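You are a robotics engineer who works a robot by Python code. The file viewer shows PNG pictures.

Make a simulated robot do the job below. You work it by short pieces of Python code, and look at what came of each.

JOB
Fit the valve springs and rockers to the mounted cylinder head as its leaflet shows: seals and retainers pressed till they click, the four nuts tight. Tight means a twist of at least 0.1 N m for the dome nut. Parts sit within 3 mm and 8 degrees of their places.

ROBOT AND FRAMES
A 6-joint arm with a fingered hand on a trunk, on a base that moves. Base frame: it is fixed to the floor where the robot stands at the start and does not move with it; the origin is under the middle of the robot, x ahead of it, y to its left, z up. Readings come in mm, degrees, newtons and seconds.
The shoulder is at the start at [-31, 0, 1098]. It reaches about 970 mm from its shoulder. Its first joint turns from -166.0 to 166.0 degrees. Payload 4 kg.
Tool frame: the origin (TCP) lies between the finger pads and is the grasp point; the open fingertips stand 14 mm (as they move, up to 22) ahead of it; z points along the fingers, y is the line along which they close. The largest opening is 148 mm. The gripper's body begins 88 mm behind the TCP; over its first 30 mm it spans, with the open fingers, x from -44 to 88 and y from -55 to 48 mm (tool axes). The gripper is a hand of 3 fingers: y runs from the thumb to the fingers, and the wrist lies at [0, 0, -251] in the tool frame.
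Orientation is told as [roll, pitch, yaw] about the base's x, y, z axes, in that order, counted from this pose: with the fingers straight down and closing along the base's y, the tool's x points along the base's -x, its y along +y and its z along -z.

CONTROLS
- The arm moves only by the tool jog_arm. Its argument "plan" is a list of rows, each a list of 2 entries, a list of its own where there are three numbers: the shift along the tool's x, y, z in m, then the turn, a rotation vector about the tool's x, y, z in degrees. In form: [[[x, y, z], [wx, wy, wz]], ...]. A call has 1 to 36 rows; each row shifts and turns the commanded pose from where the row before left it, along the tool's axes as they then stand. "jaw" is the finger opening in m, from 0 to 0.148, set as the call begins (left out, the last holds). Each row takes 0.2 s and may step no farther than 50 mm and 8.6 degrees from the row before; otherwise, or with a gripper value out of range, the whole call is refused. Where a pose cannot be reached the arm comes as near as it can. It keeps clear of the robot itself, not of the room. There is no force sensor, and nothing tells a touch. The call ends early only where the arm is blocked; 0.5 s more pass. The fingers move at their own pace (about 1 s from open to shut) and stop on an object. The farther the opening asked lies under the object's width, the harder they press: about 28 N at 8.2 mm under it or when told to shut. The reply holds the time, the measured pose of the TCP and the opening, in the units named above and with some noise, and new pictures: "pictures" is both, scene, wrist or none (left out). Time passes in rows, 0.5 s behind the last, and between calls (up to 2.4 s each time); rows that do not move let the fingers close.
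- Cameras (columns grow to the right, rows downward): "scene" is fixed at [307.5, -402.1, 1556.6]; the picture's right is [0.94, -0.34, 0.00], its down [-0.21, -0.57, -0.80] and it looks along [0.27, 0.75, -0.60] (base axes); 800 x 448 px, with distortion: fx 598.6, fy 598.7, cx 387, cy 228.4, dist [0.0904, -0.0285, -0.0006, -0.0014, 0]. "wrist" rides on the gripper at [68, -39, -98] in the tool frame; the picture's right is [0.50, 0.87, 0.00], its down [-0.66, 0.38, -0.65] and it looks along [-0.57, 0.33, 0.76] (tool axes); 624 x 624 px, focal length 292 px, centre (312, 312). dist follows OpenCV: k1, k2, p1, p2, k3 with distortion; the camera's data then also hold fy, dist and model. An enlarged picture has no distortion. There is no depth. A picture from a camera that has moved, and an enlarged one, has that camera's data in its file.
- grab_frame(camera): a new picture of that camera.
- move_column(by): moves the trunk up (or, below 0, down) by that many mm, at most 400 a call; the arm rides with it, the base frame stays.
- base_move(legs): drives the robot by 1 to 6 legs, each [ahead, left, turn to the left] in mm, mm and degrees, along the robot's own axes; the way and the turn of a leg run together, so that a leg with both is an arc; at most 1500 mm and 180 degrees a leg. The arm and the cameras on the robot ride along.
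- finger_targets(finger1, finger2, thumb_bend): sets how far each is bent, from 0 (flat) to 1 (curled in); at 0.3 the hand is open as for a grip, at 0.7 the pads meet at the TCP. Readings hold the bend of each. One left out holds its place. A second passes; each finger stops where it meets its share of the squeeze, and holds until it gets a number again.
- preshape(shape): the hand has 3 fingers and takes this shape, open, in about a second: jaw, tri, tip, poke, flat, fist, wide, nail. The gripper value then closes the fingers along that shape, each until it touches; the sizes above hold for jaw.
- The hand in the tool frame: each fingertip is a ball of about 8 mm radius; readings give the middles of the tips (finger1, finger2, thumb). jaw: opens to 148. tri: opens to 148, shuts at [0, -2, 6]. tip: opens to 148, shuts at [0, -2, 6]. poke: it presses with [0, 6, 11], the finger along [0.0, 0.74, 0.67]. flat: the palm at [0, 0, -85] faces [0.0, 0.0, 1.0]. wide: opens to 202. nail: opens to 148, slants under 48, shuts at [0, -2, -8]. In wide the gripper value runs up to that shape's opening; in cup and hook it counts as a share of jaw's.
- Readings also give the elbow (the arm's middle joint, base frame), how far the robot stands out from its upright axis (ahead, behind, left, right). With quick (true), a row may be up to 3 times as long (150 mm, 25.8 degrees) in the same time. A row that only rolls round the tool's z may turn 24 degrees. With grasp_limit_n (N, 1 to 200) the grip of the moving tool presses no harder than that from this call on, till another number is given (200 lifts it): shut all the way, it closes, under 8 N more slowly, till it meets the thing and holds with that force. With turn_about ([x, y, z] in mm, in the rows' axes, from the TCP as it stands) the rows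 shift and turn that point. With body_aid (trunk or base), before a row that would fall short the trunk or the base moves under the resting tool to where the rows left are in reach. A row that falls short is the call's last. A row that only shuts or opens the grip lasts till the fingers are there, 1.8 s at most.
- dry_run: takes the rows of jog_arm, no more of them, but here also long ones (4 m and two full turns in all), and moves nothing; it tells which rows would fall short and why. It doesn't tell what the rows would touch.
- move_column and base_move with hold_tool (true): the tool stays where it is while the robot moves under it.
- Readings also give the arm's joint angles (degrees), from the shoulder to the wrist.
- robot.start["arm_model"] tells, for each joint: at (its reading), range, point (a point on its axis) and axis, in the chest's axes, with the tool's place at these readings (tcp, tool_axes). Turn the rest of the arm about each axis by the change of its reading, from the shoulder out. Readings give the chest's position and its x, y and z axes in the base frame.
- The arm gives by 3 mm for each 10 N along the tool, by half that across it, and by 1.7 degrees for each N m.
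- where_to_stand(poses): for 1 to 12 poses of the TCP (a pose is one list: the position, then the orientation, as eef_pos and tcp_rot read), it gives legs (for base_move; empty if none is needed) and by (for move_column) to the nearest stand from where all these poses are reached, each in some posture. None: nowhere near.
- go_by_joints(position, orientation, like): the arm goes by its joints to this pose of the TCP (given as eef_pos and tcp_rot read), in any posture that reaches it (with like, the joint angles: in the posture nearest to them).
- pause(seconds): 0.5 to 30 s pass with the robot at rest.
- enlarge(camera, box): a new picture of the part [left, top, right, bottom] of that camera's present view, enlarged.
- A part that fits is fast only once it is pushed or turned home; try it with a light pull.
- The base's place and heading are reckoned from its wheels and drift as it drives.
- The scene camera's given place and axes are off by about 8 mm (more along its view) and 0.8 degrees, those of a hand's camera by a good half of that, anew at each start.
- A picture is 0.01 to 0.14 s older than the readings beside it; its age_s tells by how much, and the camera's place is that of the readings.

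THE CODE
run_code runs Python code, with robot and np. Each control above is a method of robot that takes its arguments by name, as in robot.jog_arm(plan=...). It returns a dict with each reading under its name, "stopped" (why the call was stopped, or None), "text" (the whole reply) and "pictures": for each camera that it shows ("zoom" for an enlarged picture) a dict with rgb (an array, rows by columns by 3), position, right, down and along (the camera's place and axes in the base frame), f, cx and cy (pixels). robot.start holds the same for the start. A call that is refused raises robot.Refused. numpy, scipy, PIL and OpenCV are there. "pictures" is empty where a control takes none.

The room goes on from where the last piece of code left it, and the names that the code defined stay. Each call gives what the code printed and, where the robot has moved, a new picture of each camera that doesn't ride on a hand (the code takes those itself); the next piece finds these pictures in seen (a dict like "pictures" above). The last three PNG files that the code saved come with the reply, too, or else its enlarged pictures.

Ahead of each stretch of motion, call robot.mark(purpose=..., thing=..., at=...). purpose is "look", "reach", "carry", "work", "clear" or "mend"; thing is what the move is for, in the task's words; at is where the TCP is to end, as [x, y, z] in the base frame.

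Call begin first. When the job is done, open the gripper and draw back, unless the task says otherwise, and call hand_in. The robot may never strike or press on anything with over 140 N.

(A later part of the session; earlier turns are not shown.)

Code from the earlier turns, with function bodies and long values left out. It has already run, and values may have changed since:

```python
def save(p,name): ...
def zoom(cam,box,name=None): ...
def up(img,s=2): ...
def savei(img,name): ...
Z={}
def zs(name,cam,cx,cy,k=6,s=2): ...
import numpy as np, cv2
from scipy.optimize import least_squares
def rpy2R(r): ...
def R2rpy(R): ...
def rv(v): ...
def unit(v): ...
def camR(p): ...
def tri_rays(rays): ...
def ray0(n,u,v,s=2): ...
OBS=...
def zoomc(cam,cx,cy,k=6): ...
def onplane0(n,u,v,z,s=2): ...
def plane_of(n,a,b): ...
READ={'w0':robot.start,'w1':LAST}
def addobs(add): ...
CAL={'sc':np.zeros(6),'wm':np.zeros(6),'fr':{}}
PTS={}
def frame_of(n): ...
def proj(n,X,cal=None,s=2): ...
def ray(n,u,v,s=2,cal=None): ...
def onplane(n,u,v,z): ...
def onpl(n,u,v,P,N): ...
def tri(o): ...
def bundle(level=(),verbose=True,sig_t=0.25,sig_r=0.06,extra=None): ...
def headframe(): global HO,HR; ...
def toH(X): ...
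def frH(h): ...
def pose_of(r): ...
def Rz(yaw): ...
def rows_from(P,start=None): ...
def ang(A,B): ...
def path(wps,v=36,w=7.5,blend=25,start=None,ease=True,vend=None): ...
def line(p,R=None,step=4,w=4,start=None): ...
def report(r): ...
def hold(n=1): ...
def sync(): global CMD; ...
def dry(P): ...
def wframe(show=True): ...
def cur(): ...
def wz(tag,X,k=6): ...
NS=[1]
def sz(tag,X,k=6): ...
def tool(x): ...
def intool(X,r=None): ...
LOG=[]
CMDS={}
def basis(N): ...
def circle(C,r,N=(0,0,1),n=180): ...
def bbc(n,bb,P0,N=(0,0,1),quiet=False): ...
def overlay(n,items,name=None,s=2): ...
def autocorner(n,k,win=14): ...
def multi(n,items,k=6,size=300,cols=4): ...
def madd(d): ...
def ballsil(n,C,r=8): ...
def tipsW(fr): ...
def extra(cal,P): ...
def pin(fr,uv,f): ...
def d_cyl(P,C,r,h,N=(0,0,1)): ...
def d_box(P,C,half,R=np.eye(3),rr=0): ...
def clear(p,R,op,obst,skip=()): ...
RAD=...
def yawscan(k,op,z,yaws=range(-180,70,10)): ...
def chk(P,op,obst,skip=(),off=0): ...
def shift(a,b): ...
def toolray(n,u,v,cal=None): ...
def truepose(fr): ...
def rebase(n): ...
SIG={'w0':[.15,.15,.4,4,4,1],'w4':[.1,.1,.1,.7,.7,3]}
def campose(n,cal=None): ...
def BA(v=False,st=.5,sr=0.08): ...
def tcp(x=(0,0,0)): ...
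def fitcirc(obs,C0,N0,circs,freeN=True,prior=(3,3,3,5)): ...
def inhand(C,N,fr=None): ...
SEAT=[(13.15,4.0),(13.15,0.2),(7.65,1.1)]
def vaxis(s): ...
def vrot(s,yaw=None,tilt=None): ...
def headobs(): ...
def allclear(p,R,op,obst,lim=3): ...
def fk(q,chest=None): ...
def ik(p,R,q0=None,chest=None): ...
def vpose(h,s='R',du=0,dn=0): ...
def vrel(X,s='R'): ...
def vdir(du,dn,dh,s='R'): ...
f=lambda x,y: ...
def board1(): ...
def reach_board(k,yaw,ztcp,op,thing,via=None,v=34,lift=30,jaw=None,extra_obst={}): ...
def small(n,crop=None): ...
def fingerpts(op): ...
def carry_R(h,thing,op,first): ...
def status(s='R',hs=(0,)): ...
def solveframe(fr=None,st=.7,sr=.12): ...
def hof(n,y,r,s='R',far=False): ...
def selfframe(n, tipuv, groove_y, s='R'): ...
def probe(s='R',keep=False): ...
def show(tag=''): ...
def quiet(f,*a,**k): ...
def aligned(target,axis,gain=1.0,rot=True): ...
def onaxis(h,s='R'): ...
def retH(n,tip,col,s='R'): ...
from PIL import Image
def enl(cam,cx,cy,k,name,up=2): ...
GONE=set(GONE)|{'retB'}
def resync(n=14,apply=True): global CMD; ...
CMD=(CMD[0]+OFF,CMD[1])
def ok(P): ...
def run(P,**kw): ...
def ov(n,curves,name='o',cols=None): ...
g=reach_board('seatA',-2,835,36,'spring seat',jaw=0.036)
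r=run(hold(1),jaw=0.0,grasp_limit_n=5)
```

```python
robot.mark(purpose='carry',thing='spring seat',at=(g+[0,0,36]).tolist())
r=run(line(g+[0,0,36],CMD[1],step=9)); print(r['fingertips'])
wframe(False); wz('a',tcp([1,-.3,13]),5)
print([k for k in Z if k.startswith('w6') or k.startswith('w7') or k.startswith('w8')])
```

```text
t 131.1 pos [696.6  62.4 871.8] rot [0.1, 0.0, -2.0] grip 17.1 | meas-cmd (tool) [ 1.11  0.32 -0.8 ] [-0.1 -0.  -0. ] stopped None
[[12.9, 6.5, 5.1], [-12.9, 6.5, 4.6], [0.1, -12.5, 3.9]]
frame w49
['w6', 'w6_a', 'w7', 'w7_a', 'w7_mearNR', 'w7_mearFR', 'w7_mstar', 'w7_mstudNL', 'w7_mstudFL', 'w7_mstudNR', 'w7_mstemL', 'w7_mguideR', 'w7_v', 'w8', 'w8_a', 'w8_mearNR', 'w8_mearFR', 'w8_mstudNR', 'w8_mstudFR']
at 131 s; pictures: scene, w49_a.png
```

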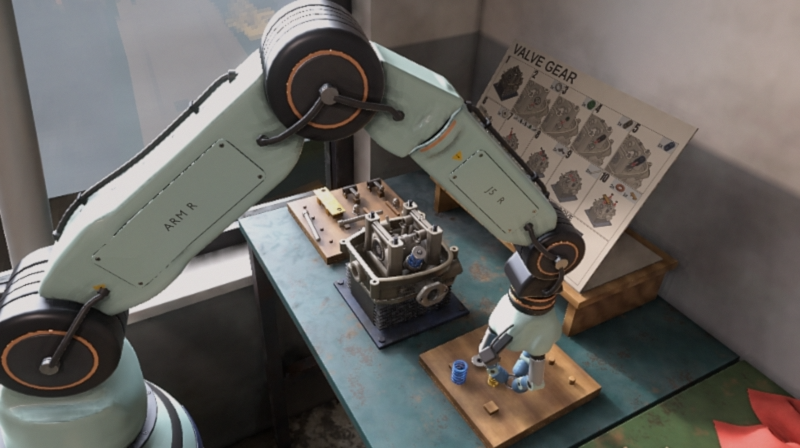

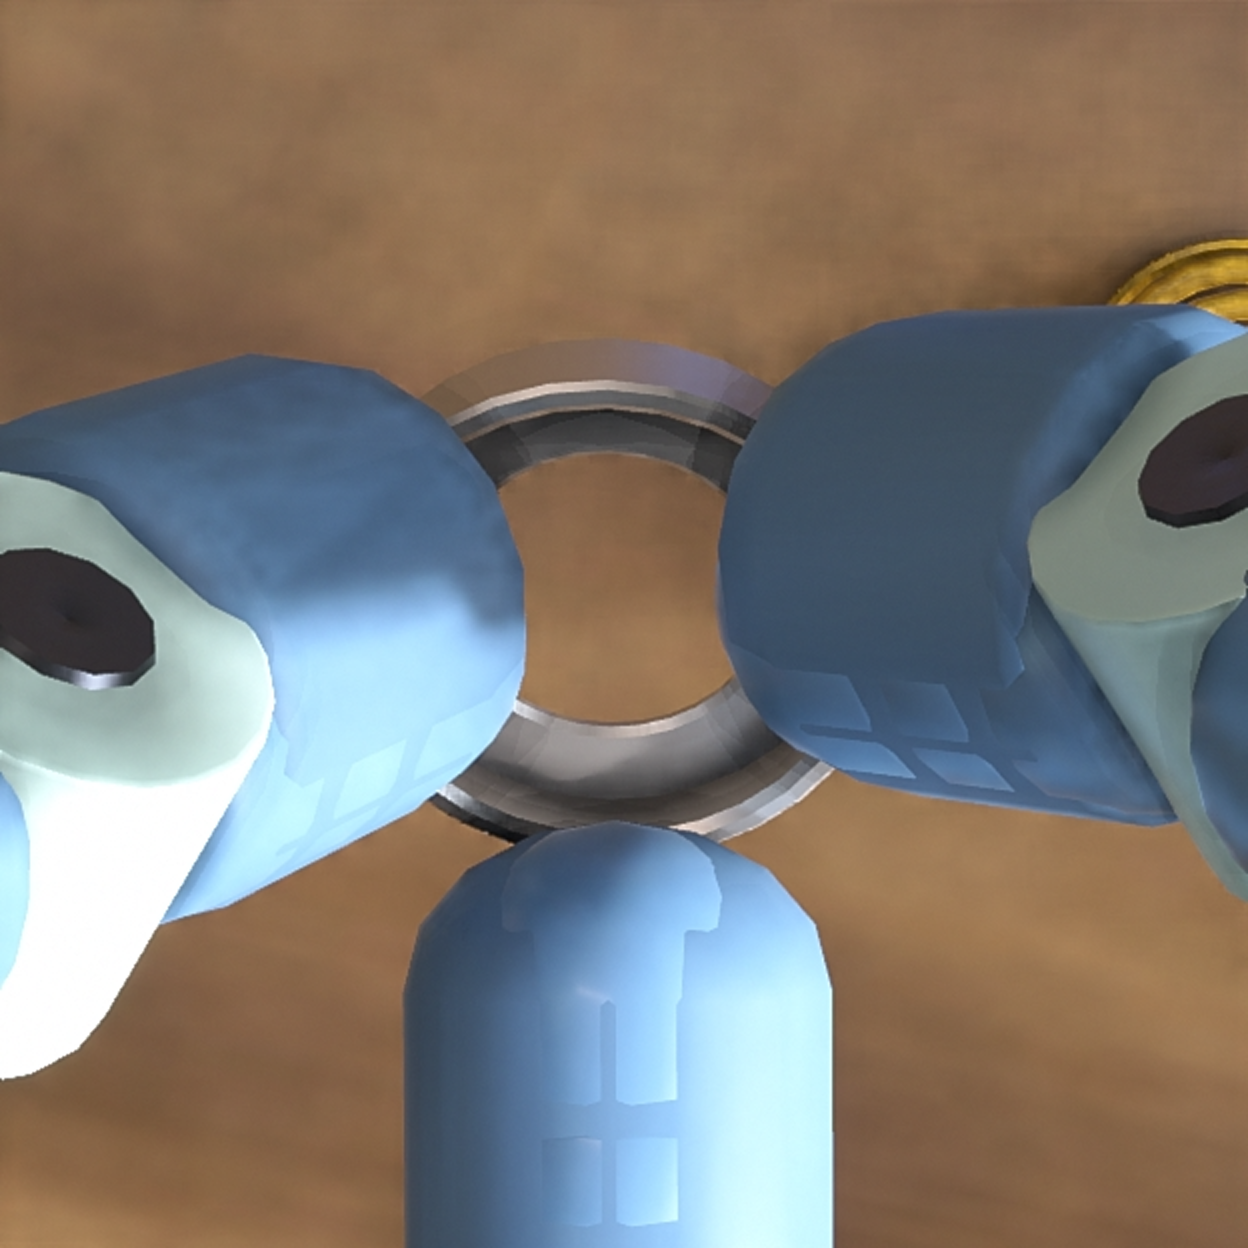

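```python
n='w49_a'
C,N=fitcirc([(n,1,(610,339)),(n,1,(480,362)),(n,1,(740,369)),(n,0,(610,378)),(n,0,(470,824)),(n,0,(780,812)),(n,0,(826,774)),(n,2,(605,451)),(n,2,(605,722)),(n,2,(520,700)),(n,2,(735,679)),(n,2,(500,486)),(n,2,(725,491))],tcp([1,-.3,16.1]),np.array([0,0,1.]),SEAT,prior=(3,3,1,3))
HC,HN=inhand(C,N)
ov(n,[circle(C+N*h,r_,N) for r_,h in SEAT])
PTS['padL']=frH(np.array([0.0,39.6,-65.0])); print(toH(PTS['padR']),toH(PTS['stemR']),toH(PTS['stemL']),PTS['padL'])
for k in ('step','guide'): PTS[k+'L']=frH(toH(PTS[k+'R'])*[0,-1,1]+[0,.2,.1])
print(list(OBS['stemL']), 'padL' in OBS)
```

```text
res px [-3. -2. -4.  2.  4.  3. -0.  3. -4. -1. -2.  1.  3.] sd [0.16 0.32 0.49 0.6  0.5 ]
in hand [ 0.54 -0.87 16.6 ] axis [ 0.    0.01 -1.  ] tilt 0.8
[  0.33 -39.37 -65.11] [  0.38 -55.17 -30.44] [ -0.2   55.47 -30.15] [620.58 370.89 918.54]
['s0_head', 'w0_head', 'w1_head'] False
at 131 s; pictures: o.png
```

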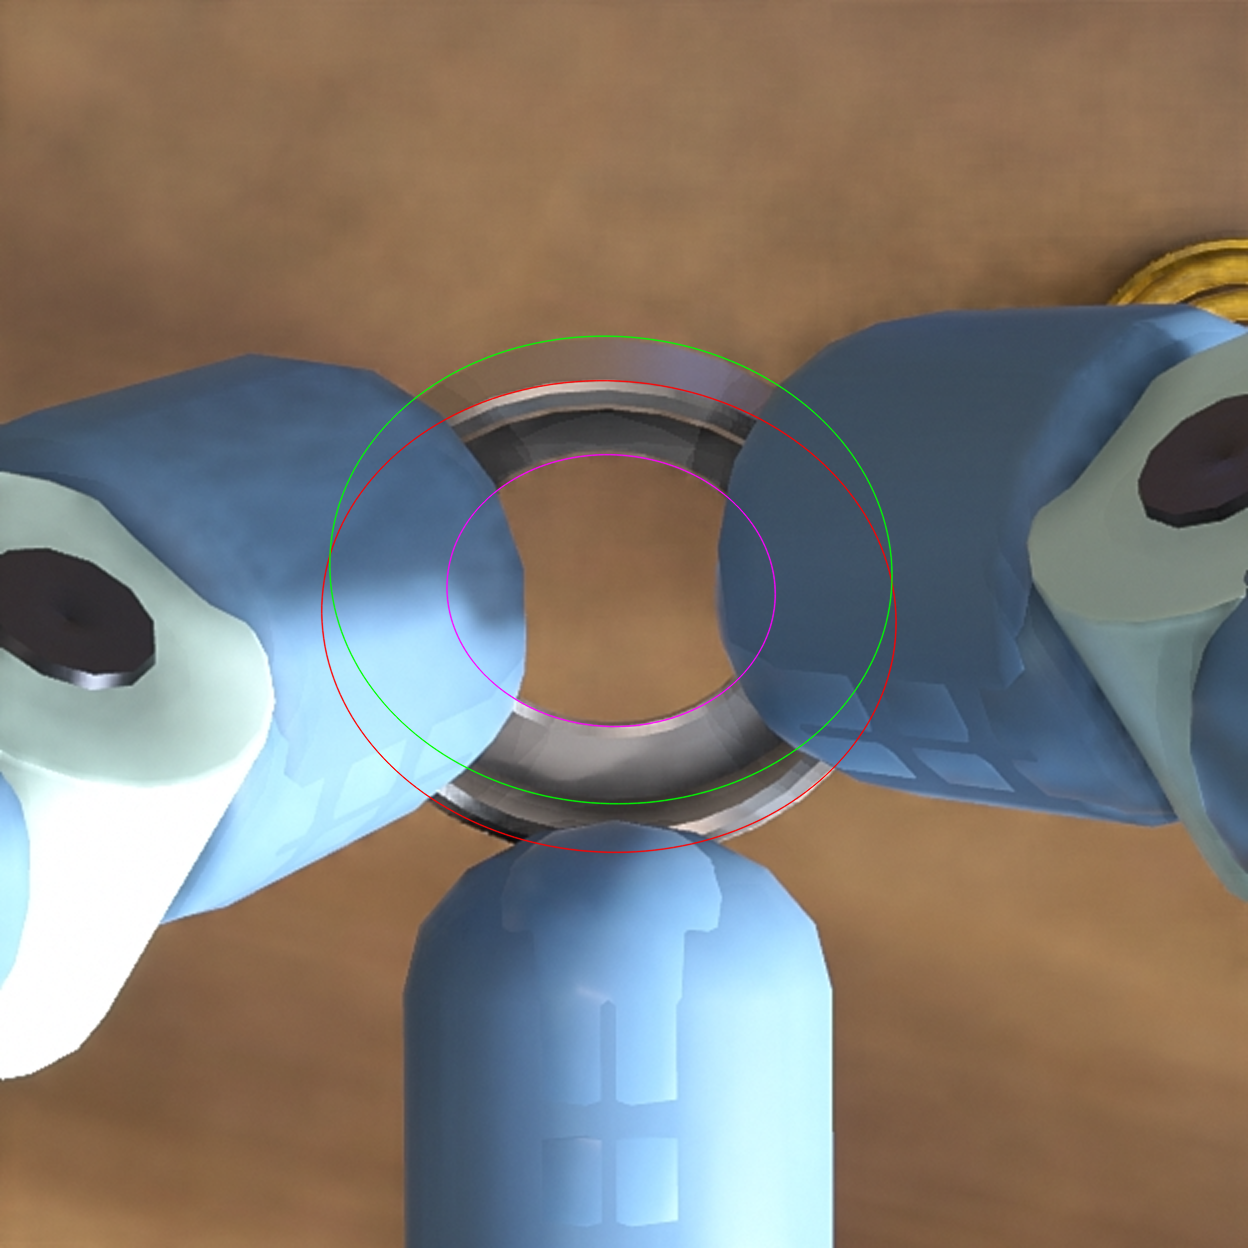

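```python
Rv=vrot('L'); A=vaxis('L')
def stackR(P): return d_cyl(P,PTS['padR'],11.6,38.2,vaxis('R'))
def yaw_of(R): return R2rpy(R)[2]
def carry_L(h,thing,op,first,go=True):
    g=vpose(h,'L'); y0=yaw_of(CMD[1]); y1=-120+8.44
    yy=lambda f:y0+(y1-y0)*f
    top=1004+HC[2]
    wp=first+[(np.array([652,265,top-4]),vrot('L',yy(.6)-8.44,9)),(np.array([622,375,top+4]),vrot('L',yy(.92)-8.44,21)),(g+A*12,Rv),(g+A*5,Rv)]
    P=path(wp,v=36,blend=22); P+=line(g,Rv,step=5,start=P[-1])
    w=chk(P,op,{**headobs(),**board1(),'stackR':stackR})
    print('part lowest over head %.1f'%min([(p+R@HC)[2] for p,R in P if 270<(p+R@HC)[1]<380]))
    if w<2: raise RuntimeError('close')
    if not go: return P
    robot.mark(purpose='carry',thing=thing,at=vpose(5,'L').tolist())
    r=run(P); print(r['fingertips'],r['joint angles']); wframe(False)
GONE|={'seatA'}
P=carry_L(50,'spring seat',17,[(np.array([693,85,905.]),Rz(-12))],go=False)
for p,R in P: print(p.round(0),np.round(R2rpy(R),0))
```

```text
rows 18 least clearance (17.5, 'yelA:f0.0', 0)
part lowest over head 1002.2
[696.  69. 881.] [ 0.  0. -5.]
[693.  86. 903.] [ -0.  -0. -12.]
[688. 108. 919.] [ -1.  -1. -19.]
[683. 131. 934.] [ -1.  -2. -26.]
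[677. 154. 948.] [ -2.  -3. -33.]
[672. 178. 962.] [ -2.  -4. -41.]
[667. 201. 977.] [ -2.  -5. -48.]
[661. 224. 991.] [ -2.  -7. -55.]
[ 656.  247. 1005.] [ -2.  -8. -62.]
[ 651.  270. 1016.] [ -2.  -9. -69.]
[ 645.  292. 1019.] [ -0. -12. -76.]
[ 639.  313. 1020.] [  1. -14. -83.]
[ 633.  335. 1022.] [  3. -16. -90.]
[ 627.  357. 1023.] [  6. -18. -98.]
[ 622.  378. 1018.] [   9.  -20. -105.]
[618. 396. 995.] [  12.  -21. -112.]
[617. 400. 984.] [  13.  -21. -114.]
[617. 398. 979.] [  13.  -21. -114.]
at 131 s; pictures: none, as the robot has not moved
```

```python
carry_L(50,'spring seat',17,[(np.array([693,85,905.]),Rz(-12))])
small(cur())
multi('wrist',[(k,PTS[k]) for k in ['studNL','studFL','studNR','studFR','earNL','star','stemL','guideL']])
wz('v',PTS['guideL'],4)
```

```text
rows 18 least clearance (17.5, 'yelA:f0.0', 0)
part lowest over head 1002.2
t 135.1 pos [618.  397.4 980.1] rot [12.8, -21.3, -113.9] grip 16.0 | meas-cmd (tool) [-0.24  1.12 -0.44] [ 0.17  0.03 -0.11] stopped None
[[12.9, 6.5, 5.1], [-12.2, 6.5, 5.2], [0.0, -14.3, 4.9]] [-41.2, 32.2, 0.0, 84.3, -27.5, 73.4, 75.2]
frame w50
at 135 s; pictures: scene, w50.png, multi.png, w50_v.png
```

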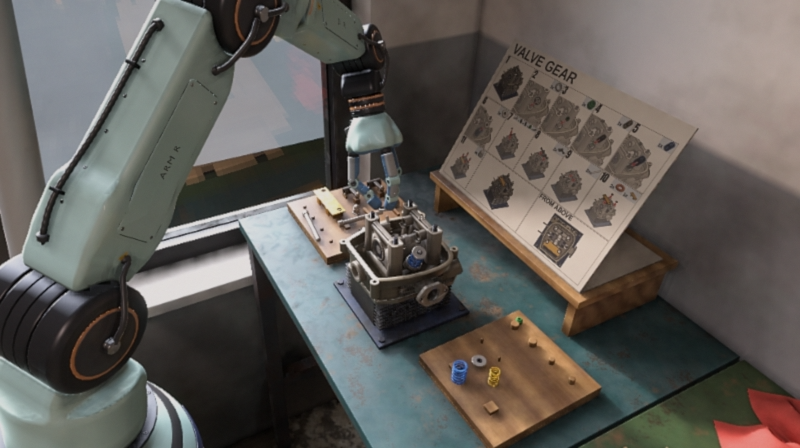

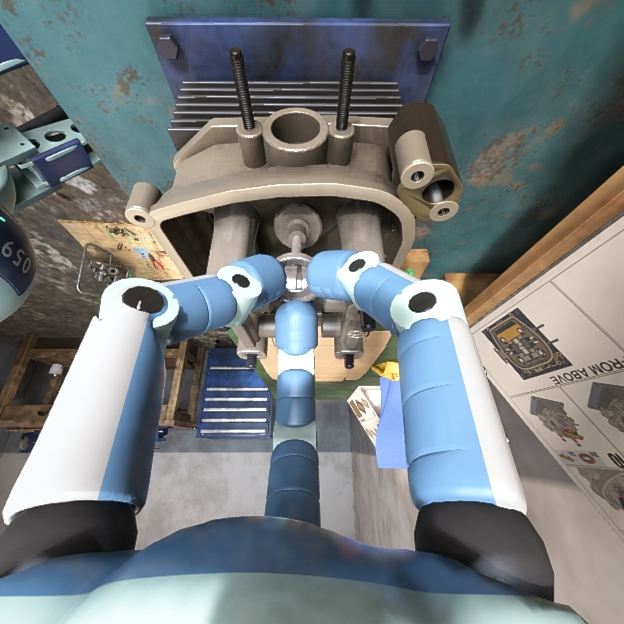

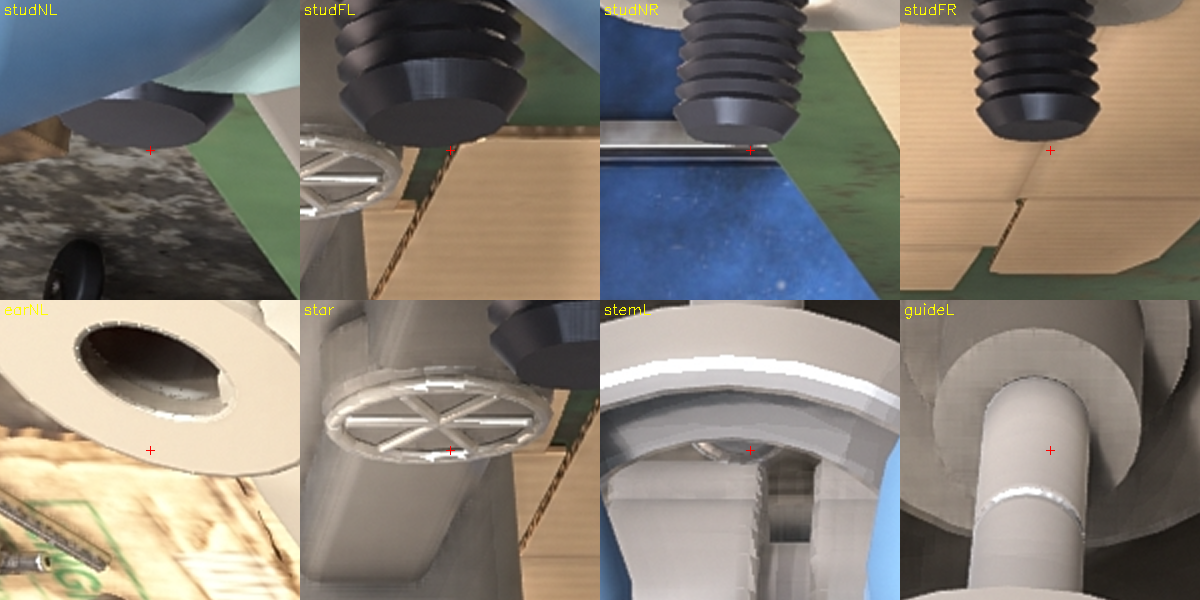

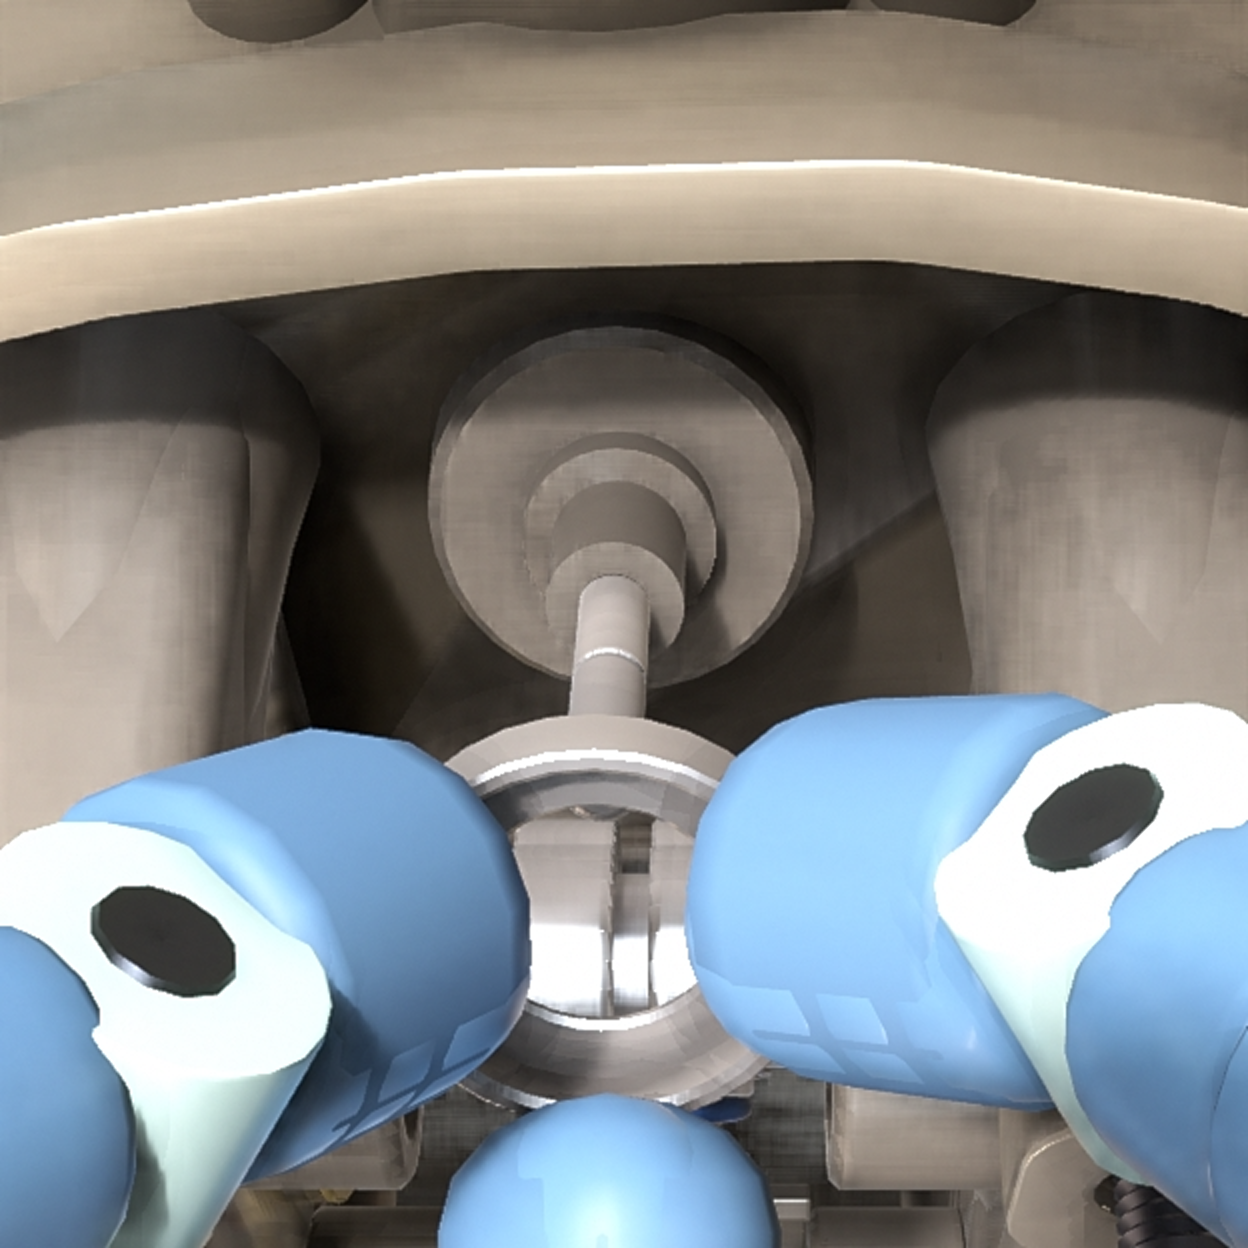

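```python
madd({'studNL':(134,123),'studFL':(432,122),'studNR':(737,134),'studFR':(1038,130),'star':(440,421)})
SIG[cur()]=[.3,.3,.3,2,2,2]; solveframe()
def lrt(n,l,r,t,P0,N,b=None):
    a,b_=basis(unit(N))
    def f(x):
        q=proj(n,circle(P0+a*x[0]+b_*x[1],x[2],N,361)); e=[q[:,0].min()-l,q[:,0].max()-r]
        if t is not None: e.append(q[:,1].min()-t)
        if b is not None: e.append(q[:,1].max()-b)
        return e
    s=least_squares(f,[0,0,5.]); return P0+a*s.x[0]+b_*s.x[1],s.x[2]
for nm,bb in [('padL',(443,800,346)),('stepL',(526,718,447)),('guideL',(546,684,541))]:
    C,rad=lrt('w50_v',*bb,PTS[nm],A); print(nm,vrel(C,'L'),rad)
status('L')
ov('w50_v',[circle(PTS['padL'],13.2,A),circle(PTS['stepL'],7.1,A),circle(PTS['guideL'],4.8,A),circle(PTS['stemL'],2.5,A),circle(onaxis(24.3,'L'),2.5,A)])
```

```text
w50 [-0.01 -0.12  0.03  0.6  -0.44  1.03] res px [ 2. -1. -1.  0.  0. -1.  2. -2. -4.  6.]
padL [0.29 0.   0.  ] 13.344615628809755
stepL [ 0.42 -0.33  3.52] 7.065157537560052
guideL [ 0.19  0.   13.39] 4.864208247241135
true-cmd [0.7  0.95 0.73] [-0.11  0.04  0.02] stem [-0.2   0.21 38.29]
 part at 0 [ 0.73  0.96 50.73]
at 135 s; pictures: o.png
```

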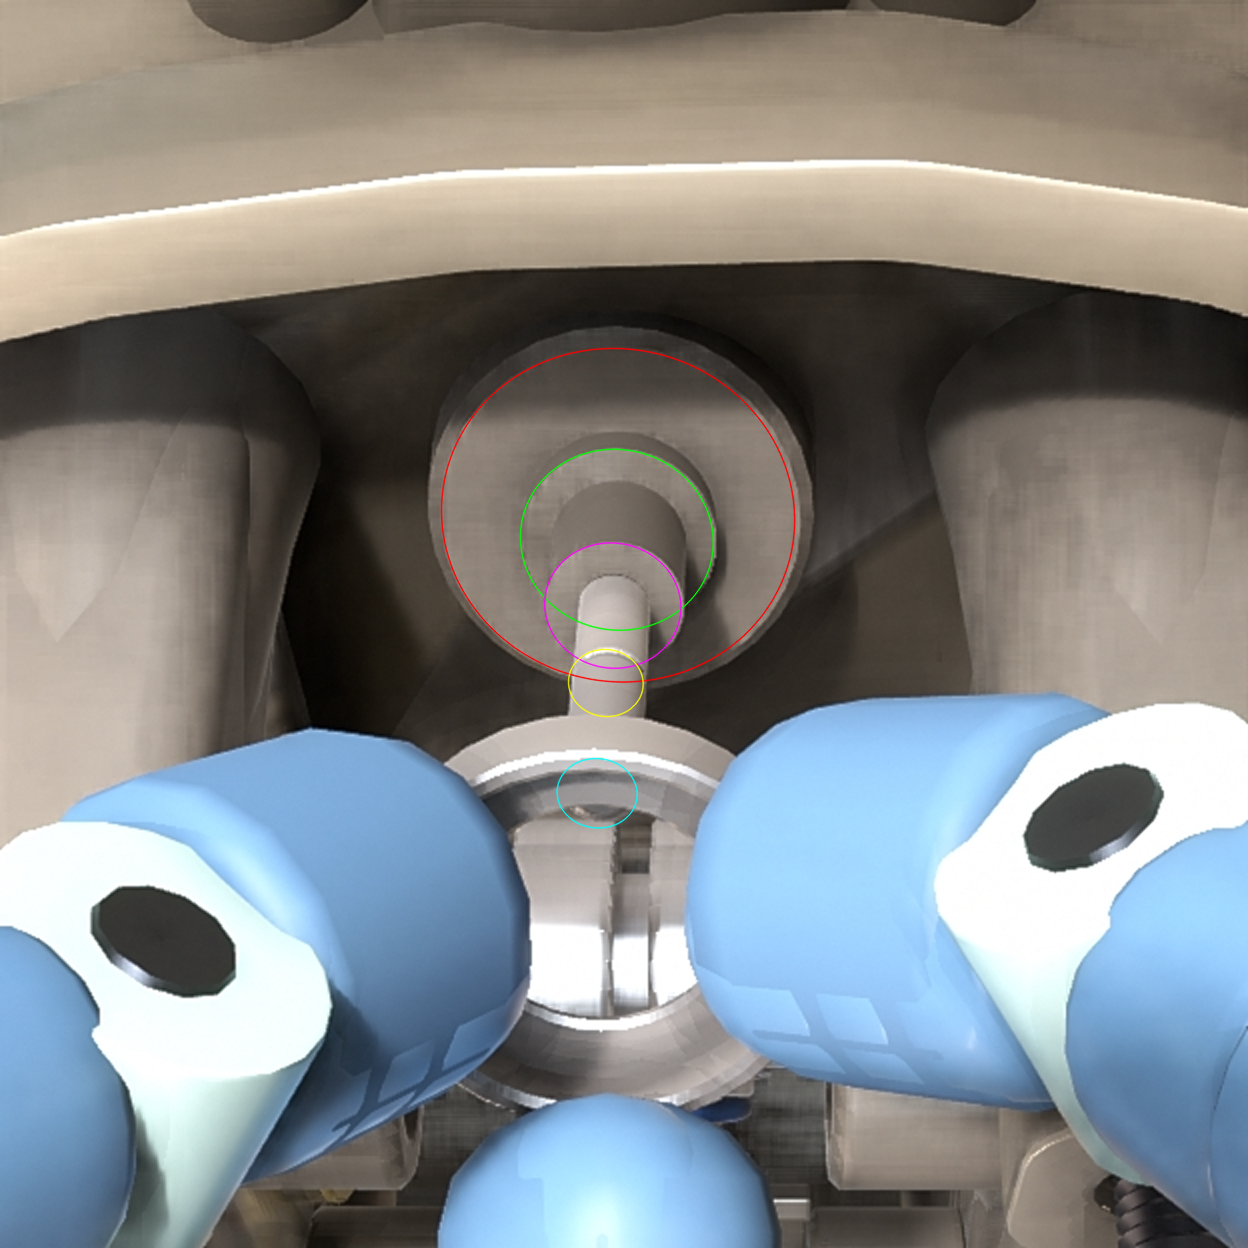

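```python
PTS['padL']=PTS['padL']+vdir(.3,-.1,0,'L'); PTS['stemL']=PTS['padL']+vdir(-.1,0.1,38.2,'L'); PTS['stepL']=onaxis(3.5,'L'); PTS['guideL']=onaxis(13.35,'L')
n='w50_v'; pt,Rt=truepose('w50')
C,N=fitcirc([(n,1,(600,714)),(n,1,(470,741)),(n,1,(715,744)),(n,0,(600,748)),(n,0,(480,1097)),(n,0,(745,1082)),(n,2,(600,806)),(n,2,(600,1018)),(n,2,(530,1000)),(n,2,(690,988)),(n,2,(520,828)),(n,2,(690,834))],pt+Rt@HC,Rt@HN,SEAT,prior=(3,3,.5,3))
HC,HN=inhand(C,N)
p7,R7=aligned(onaxis(6.5,'L'),A,gain=.7,rot=False)
P=path([(p7+A*8,R7)],v=14); P+=line(p7,R7,step=4,start=P[-1])
print(allclear(p7-A*6,R7,14,headobs()))
robot.mark(purpose='carry',thing='spring seat',at=(p7-A*6).tolist())
r=run(P); wframe(False); wz('a',PTS['stepL'],5)
multi('wrist',[(k,PTS[k]) for k in ['studNL','studFL','studNR','studFR','earNL','star','stemL']])
```

```text
res px [-2.  1. -3.  2.  4.  2.  0. -2. -3. -3. -2.  3.] sd [0.29 0.06 0.41 0.48 0.65]
in hand [ 0.96 -1.5  16.53] axis [-0.02  0.04 -1.  ] tilt 2.6
['towerFL:f0.0 2.5', 'footFL:f0.0 2.7', 'cradleFL:f1.0 1.9']
t 137.3 pos [617.5 378.5 939.7] rot [12.8, -21.3, -113.7] grip 16.0 | meas-cmd (tool) [-1.95 -1.77 -0.03] [ 0.09  0.07 -0.29] stopped None
frame w51
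at 137 s; pictures: scene, w51_a.png, multi.png
```

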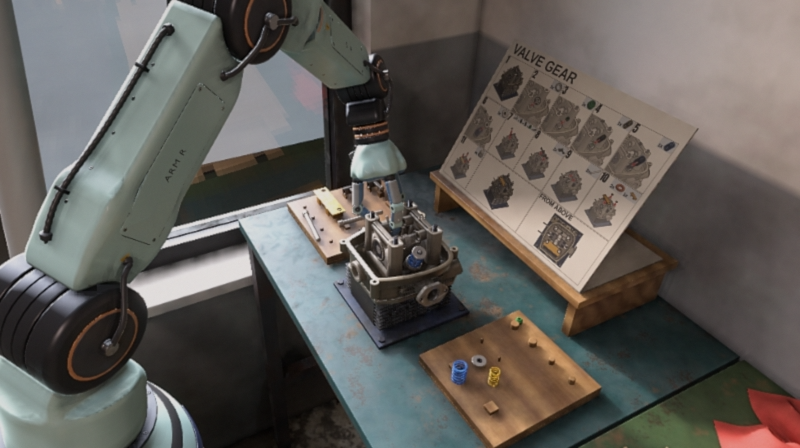

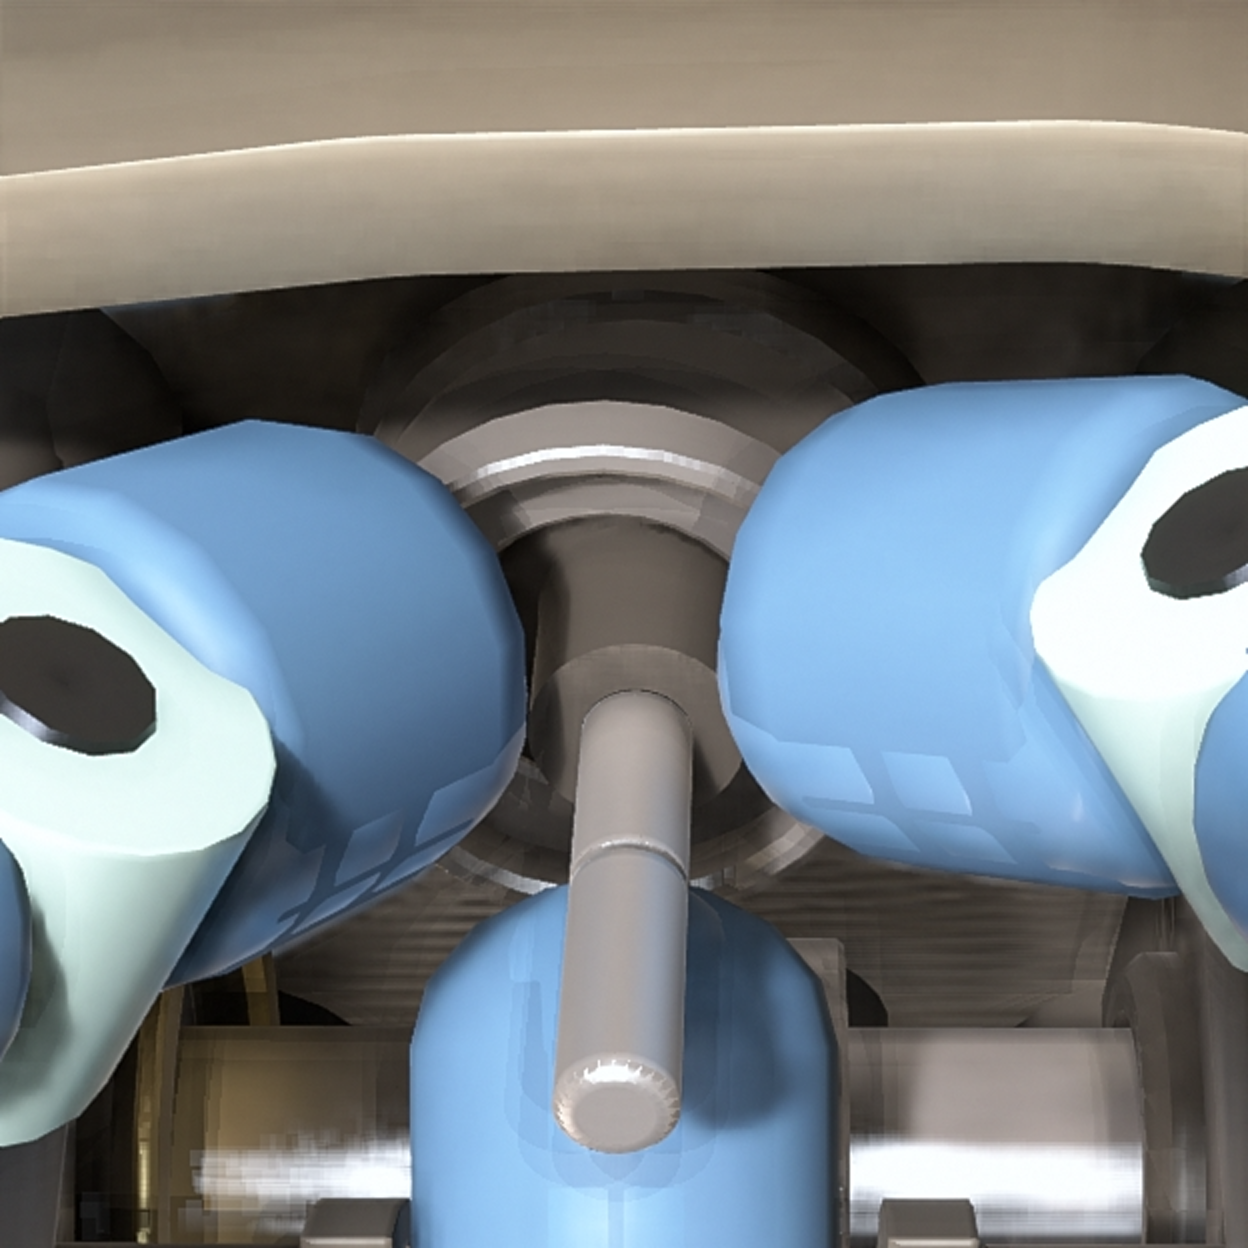

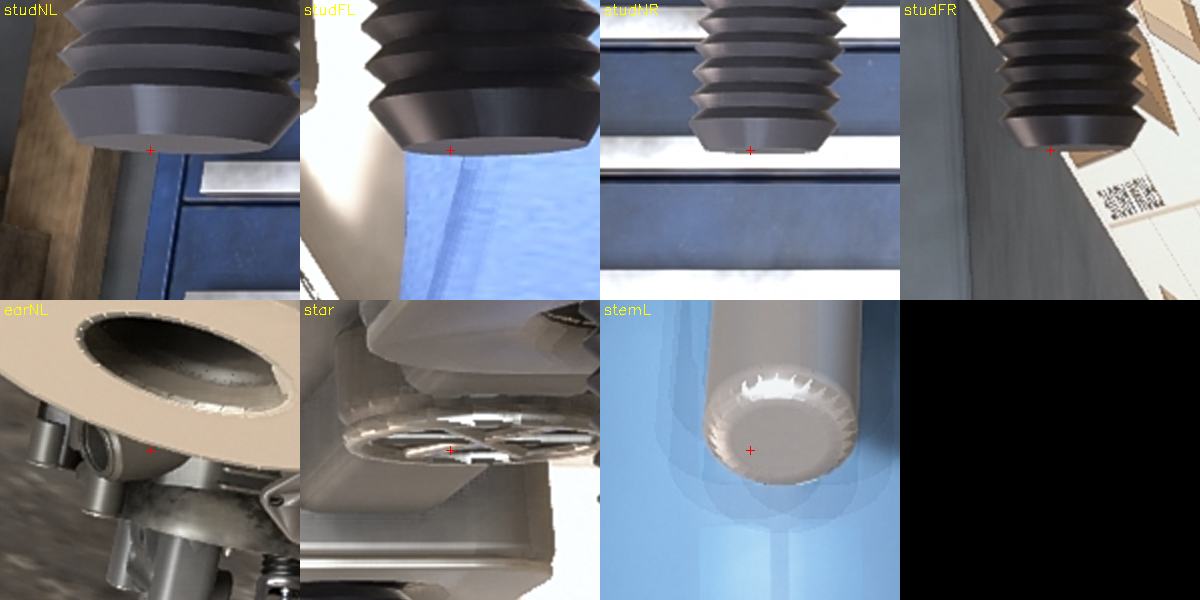

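```python
madd({'studNL':(174,144),'studFL':(491,146),'studNR':(764,150),'studFR':(1074,148),'star':(476,439),'stemL':(780,439)})
SIG[cur()]=[.3,.3,.3,2,2,2]; solveframe()
n='w51_a'; pt,Rt=truepose('w51')
C,N=fitcirc([(n,1,(610,400)),(n,1,(470,428)),(n,1,(745,431)),(n,0,(610,445)),(n,0,(480,876)),(n,0,(790,862)),(n,2,(610,514)),(n,2,(510,546)),(n,2,(720,552))],pt+Rt@HC,Rt@HN,SEAT,prior=(3,3,.3,1))
HC,HN=inhand(C,N); status('L')
print('guide',vrel(lrt(n,530,745,644,PTS['guideL'],A)[0],'L'))
ov(n,[circle(C+N*h,r_,N) for r_,h in SEAT]+[circle(PTS['padL'],13.3,A),circle(PTS['guideL'],4.86,A),circle(PTS['stemL'],2.5,A),circle(onaxis(24.3,'L'),2.5,A)])
```

```text
w51 [ 0.03 -0.06  0.04 -1.   -1.1   0.12] res px [ 2. -1. -1.  2. -2. -1. -2. -2.  1. -1.  2.  6.]
res px [-1. -0. -2.  2. -1. -0.  2. -2. -1.] sd [0.2  0.07 0.26 0.38 0.55]
in hand [ 0.94 -1.24 16.84] axis [-0.04  0.02 -1.  ] tilt 2.5
true-cmd [-1.02  0.87 -0.32] [-0.05  0.05 -0.  ] stem [-0.1  0.1 38.2]
 part at 0 [-1.33  0.35  5.35]
guide [-0.05  0.02 13.35]
at 137 s; pictures: o.png
```

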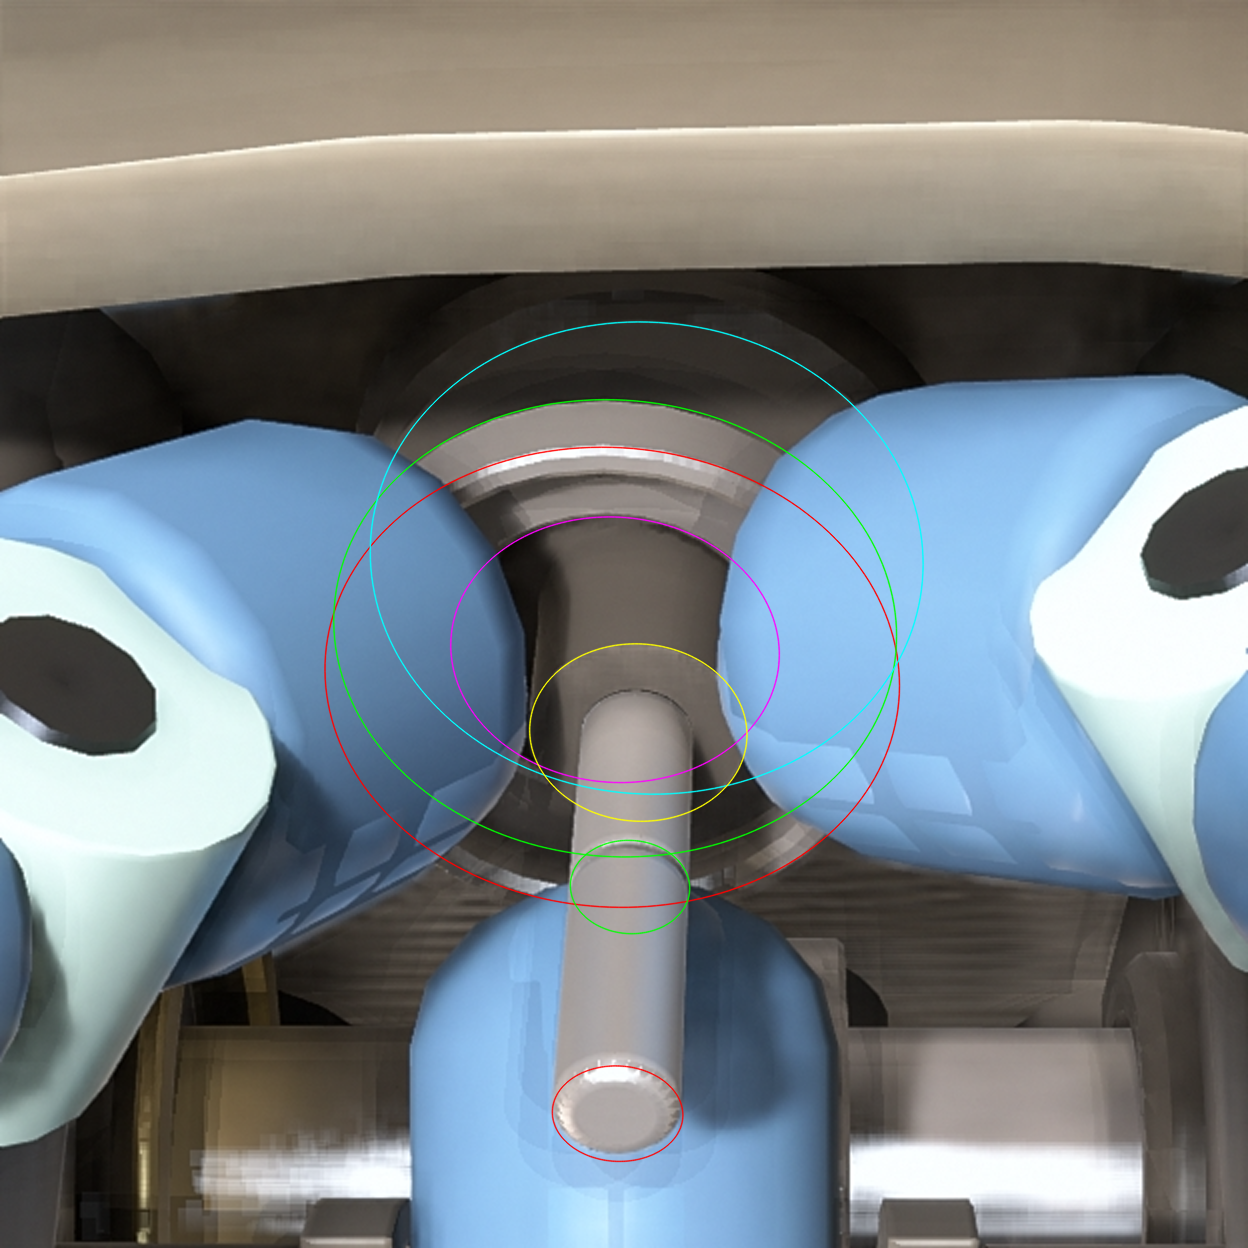

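```python
p1=CMD[0]+vdir(1.4,-.35,-0.8,'L'); p2=p1-A*4.0
r=run([(p1,CMD[1]),(p1-A*2,CMD[1]),(p2,CMD[1])]); print(r['fingertips']); wframe(False); wz('a',PTS['stepL'],5)
multi('wrist',[(k,PTS[k]) for k in ['studNL','studFL','studNR','studFR','earNL','star','stemL']])
```

```text
t 138.2 pos [619.9 376.9 935.8] rot [12.8, -21.1, -113.8] grip 15.9 | meas-cmd (tool) [-1.99 -0.9  -0.48] [ 0.13  0.24 -0.16] stopped None
[[12.9, 6.5, 5.1], [-12.2, 6.5, 5.2], [0.0, -14.3, 4.9]]
frame w52
at 138 s; pictures: scene, w52_a.png, multi.png
```

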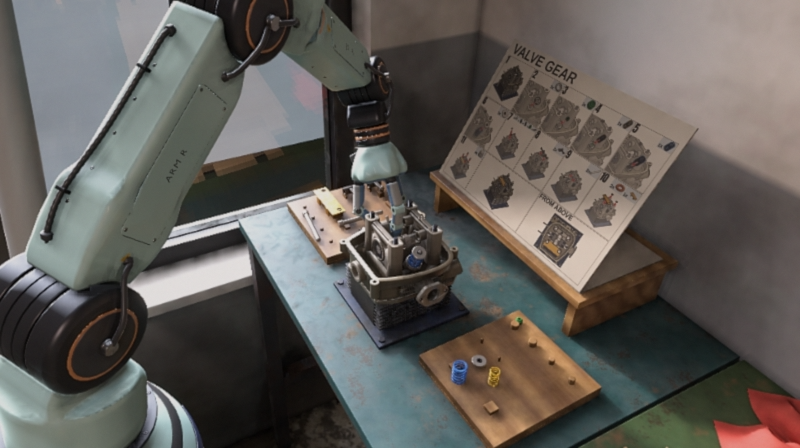

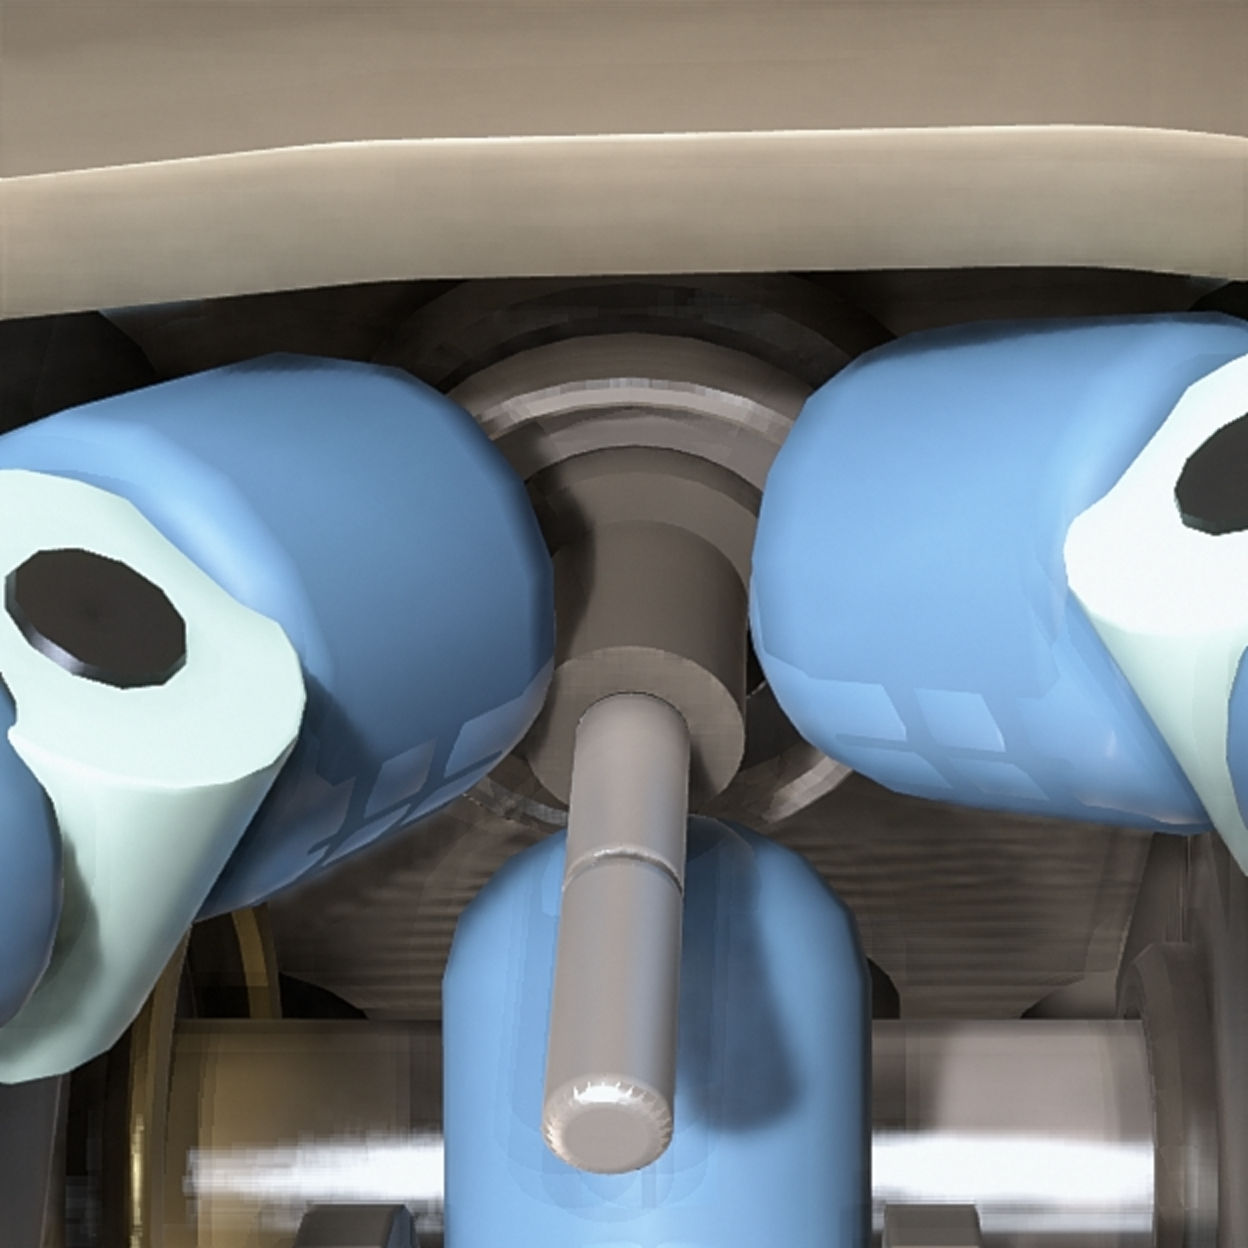

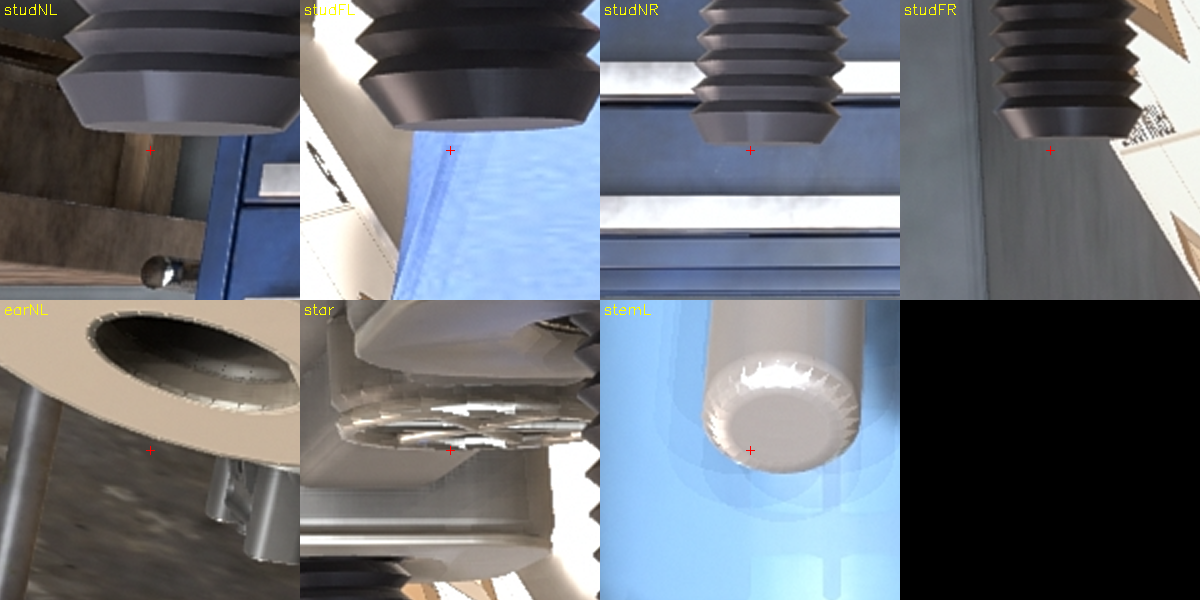

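```python
madd({'studNL':(183,128),'studFL':(489,124),'studNR':(766,143),'studFR':(1071,138),'star':(472,426),'stemL':(781,428)})
SIG[cur()]=[.3,.3,.3,2,2,2]; solveframe()
n='w52_a'; pt,Rt=truepose('w52')
C,N=fitcirc([(n,1,(635,333)),(n,1,(500,360)),(n,1,(770,363)),(n,0,(635,378)),(n,0,(510,815)),(n,0,(810,803)),(n,2,(635,446)),(n,2,(535,477)),(n,2,(745,483))],pt+Rt@HC,Rt@HN,SEAT,prior=(3,3,.3,1))
HC,HN=inhand(C,N); status('L')
```

```text
w52 [ 0.13 -0.19  0.09 -1.23 -0.68  0.89] res px [ 2. -1. -1.  3. -2. -1. -3. -1.  2. -3.  2.  6.]
res px [-1. -1. -1.  0.  0.  1.  4.  1.  0.] sd [0.21 0.07 0.26 0.39 0.56]
in hand [ 0.84 -1.53 16.86] axis [-0.03  0.01 -1.  ] tilt 1.9
true-cmd [-0.94  0.64  0.44] [-0.14  0.2   0.  ] stem [-0.1  0.1 38.2]
 part at 0 [-0.11 -0.3   1.3 ]
at 138 s; pictures: none, as the robot has not moved
```

```python
SHAPE='nail'
print(RAD)
for op in (17,19,22):
    yawscan('sealB',op,820.6,range(-132,-104,3))
for y in (-122,-119,-116,-113): print(y,allclear(np.r_[PTS['sealB'][:2],820.6],Rz(y),19,board1(),6))
SHAPE='jaw'
sz('b',PTS['sealB'],6)
ov('s%d_b'%NS[0],[circle(PTS['sealB'],3.8),circle(PTS['peg4'],RAD['peg4']),circle(PTS['peg3'],RAD['peg3'])])
```

```text
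{'seatA': 13.2, 'seatB': 13.2, 'blueA': 11.2, 'blueB': 11.2, 'yelA': 8, 'yelB': 8, 'retA': 11.5, 'retB': 11.5, 'sealA': 6.2, 'sealB': 6.2, 'peg1': 5, 'peg2': 5, 'peg3': 7, 'peg4': 7, 'peg5': 2, 'peg6': 2}
sealB [(-132, -2.6, 'stand:f0.2'), (-129, -2.1, 'stand:f0.2'), (-126, -1.5, 'stand:f0.2'), (-123, -0.7, 'stand:f0.2'), (-120, 0.2, 'stand:f0.2'), (-117, 0.8, 'peg4:f2.0'), (-114, 0.0, 'peg4:f2.0'), (-111, -0.7, 'peg4:f2.0'), (-108, -1.5, 'peg4:f2.0'), (-105, -2.3, 'peg4:f2.0')]
sealB [(-132, -3.1, 'stand:f0.2'), (-129, -2.6, 'stand:f0.2'), (-126, -1.9, 'stand:f0.2'), (-123, -1.2, 'stand:f0.2'), (-120, -0.5, 'peg3:f1.0'), (-117, 0.3, 'peg3:f1.0'), (-114, 0.6, 'peg4:f2.0'), (-111, -0.2, 'peg4:f2.0'), (-108, -1.0, 'peg4:f2.0'), (-105, -1.8, 'peg4:f2.0')]
sealB [(-132, -3.8, 'stand:f0.2'), (-129, -3.2, 'stand:f0.2'), (-126, -2.6, 'stand:f0.2'), (-123, -2.0, 'peg3:f1.0'), (-120, -1.5, 'peg3:f1.0'), (-117, -0.7, 'peg3:f1.0'), (-114, 0.4, 'peg3:f1.0'), (-111, 0.6, 'peg4:f2.0'), (-108, -0.2, 'peg4:f2.0'), (-105, -1.0, 'peg4:f2.0')]
-122 ['sealB:f1.0 3.3', 'peg3:f1.0 -0.9', 'peg4:f1.0 0.8', 'stand:f0.2 -0.9']
-119 ['sealB:f1.0 3.3', 'peg3:f1.0 -0.3', 'peg4:f1.0 1.6', 'stand:f0.2 0.1']
-116 ['sealB:f2.0 3.3', 'peg3:f1.0 0.6', 'peg4:f2.0 1.1', 'stand:f0.2 1.1']
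-113 ['sealB:f0.0 3.3', 'peg3:f1.0 1.7', 'peg4:f2.0 0.3', 'stand:f0.2 2.2']
s17_b
at 138 s; pictures: s17_b.png, o.png
```

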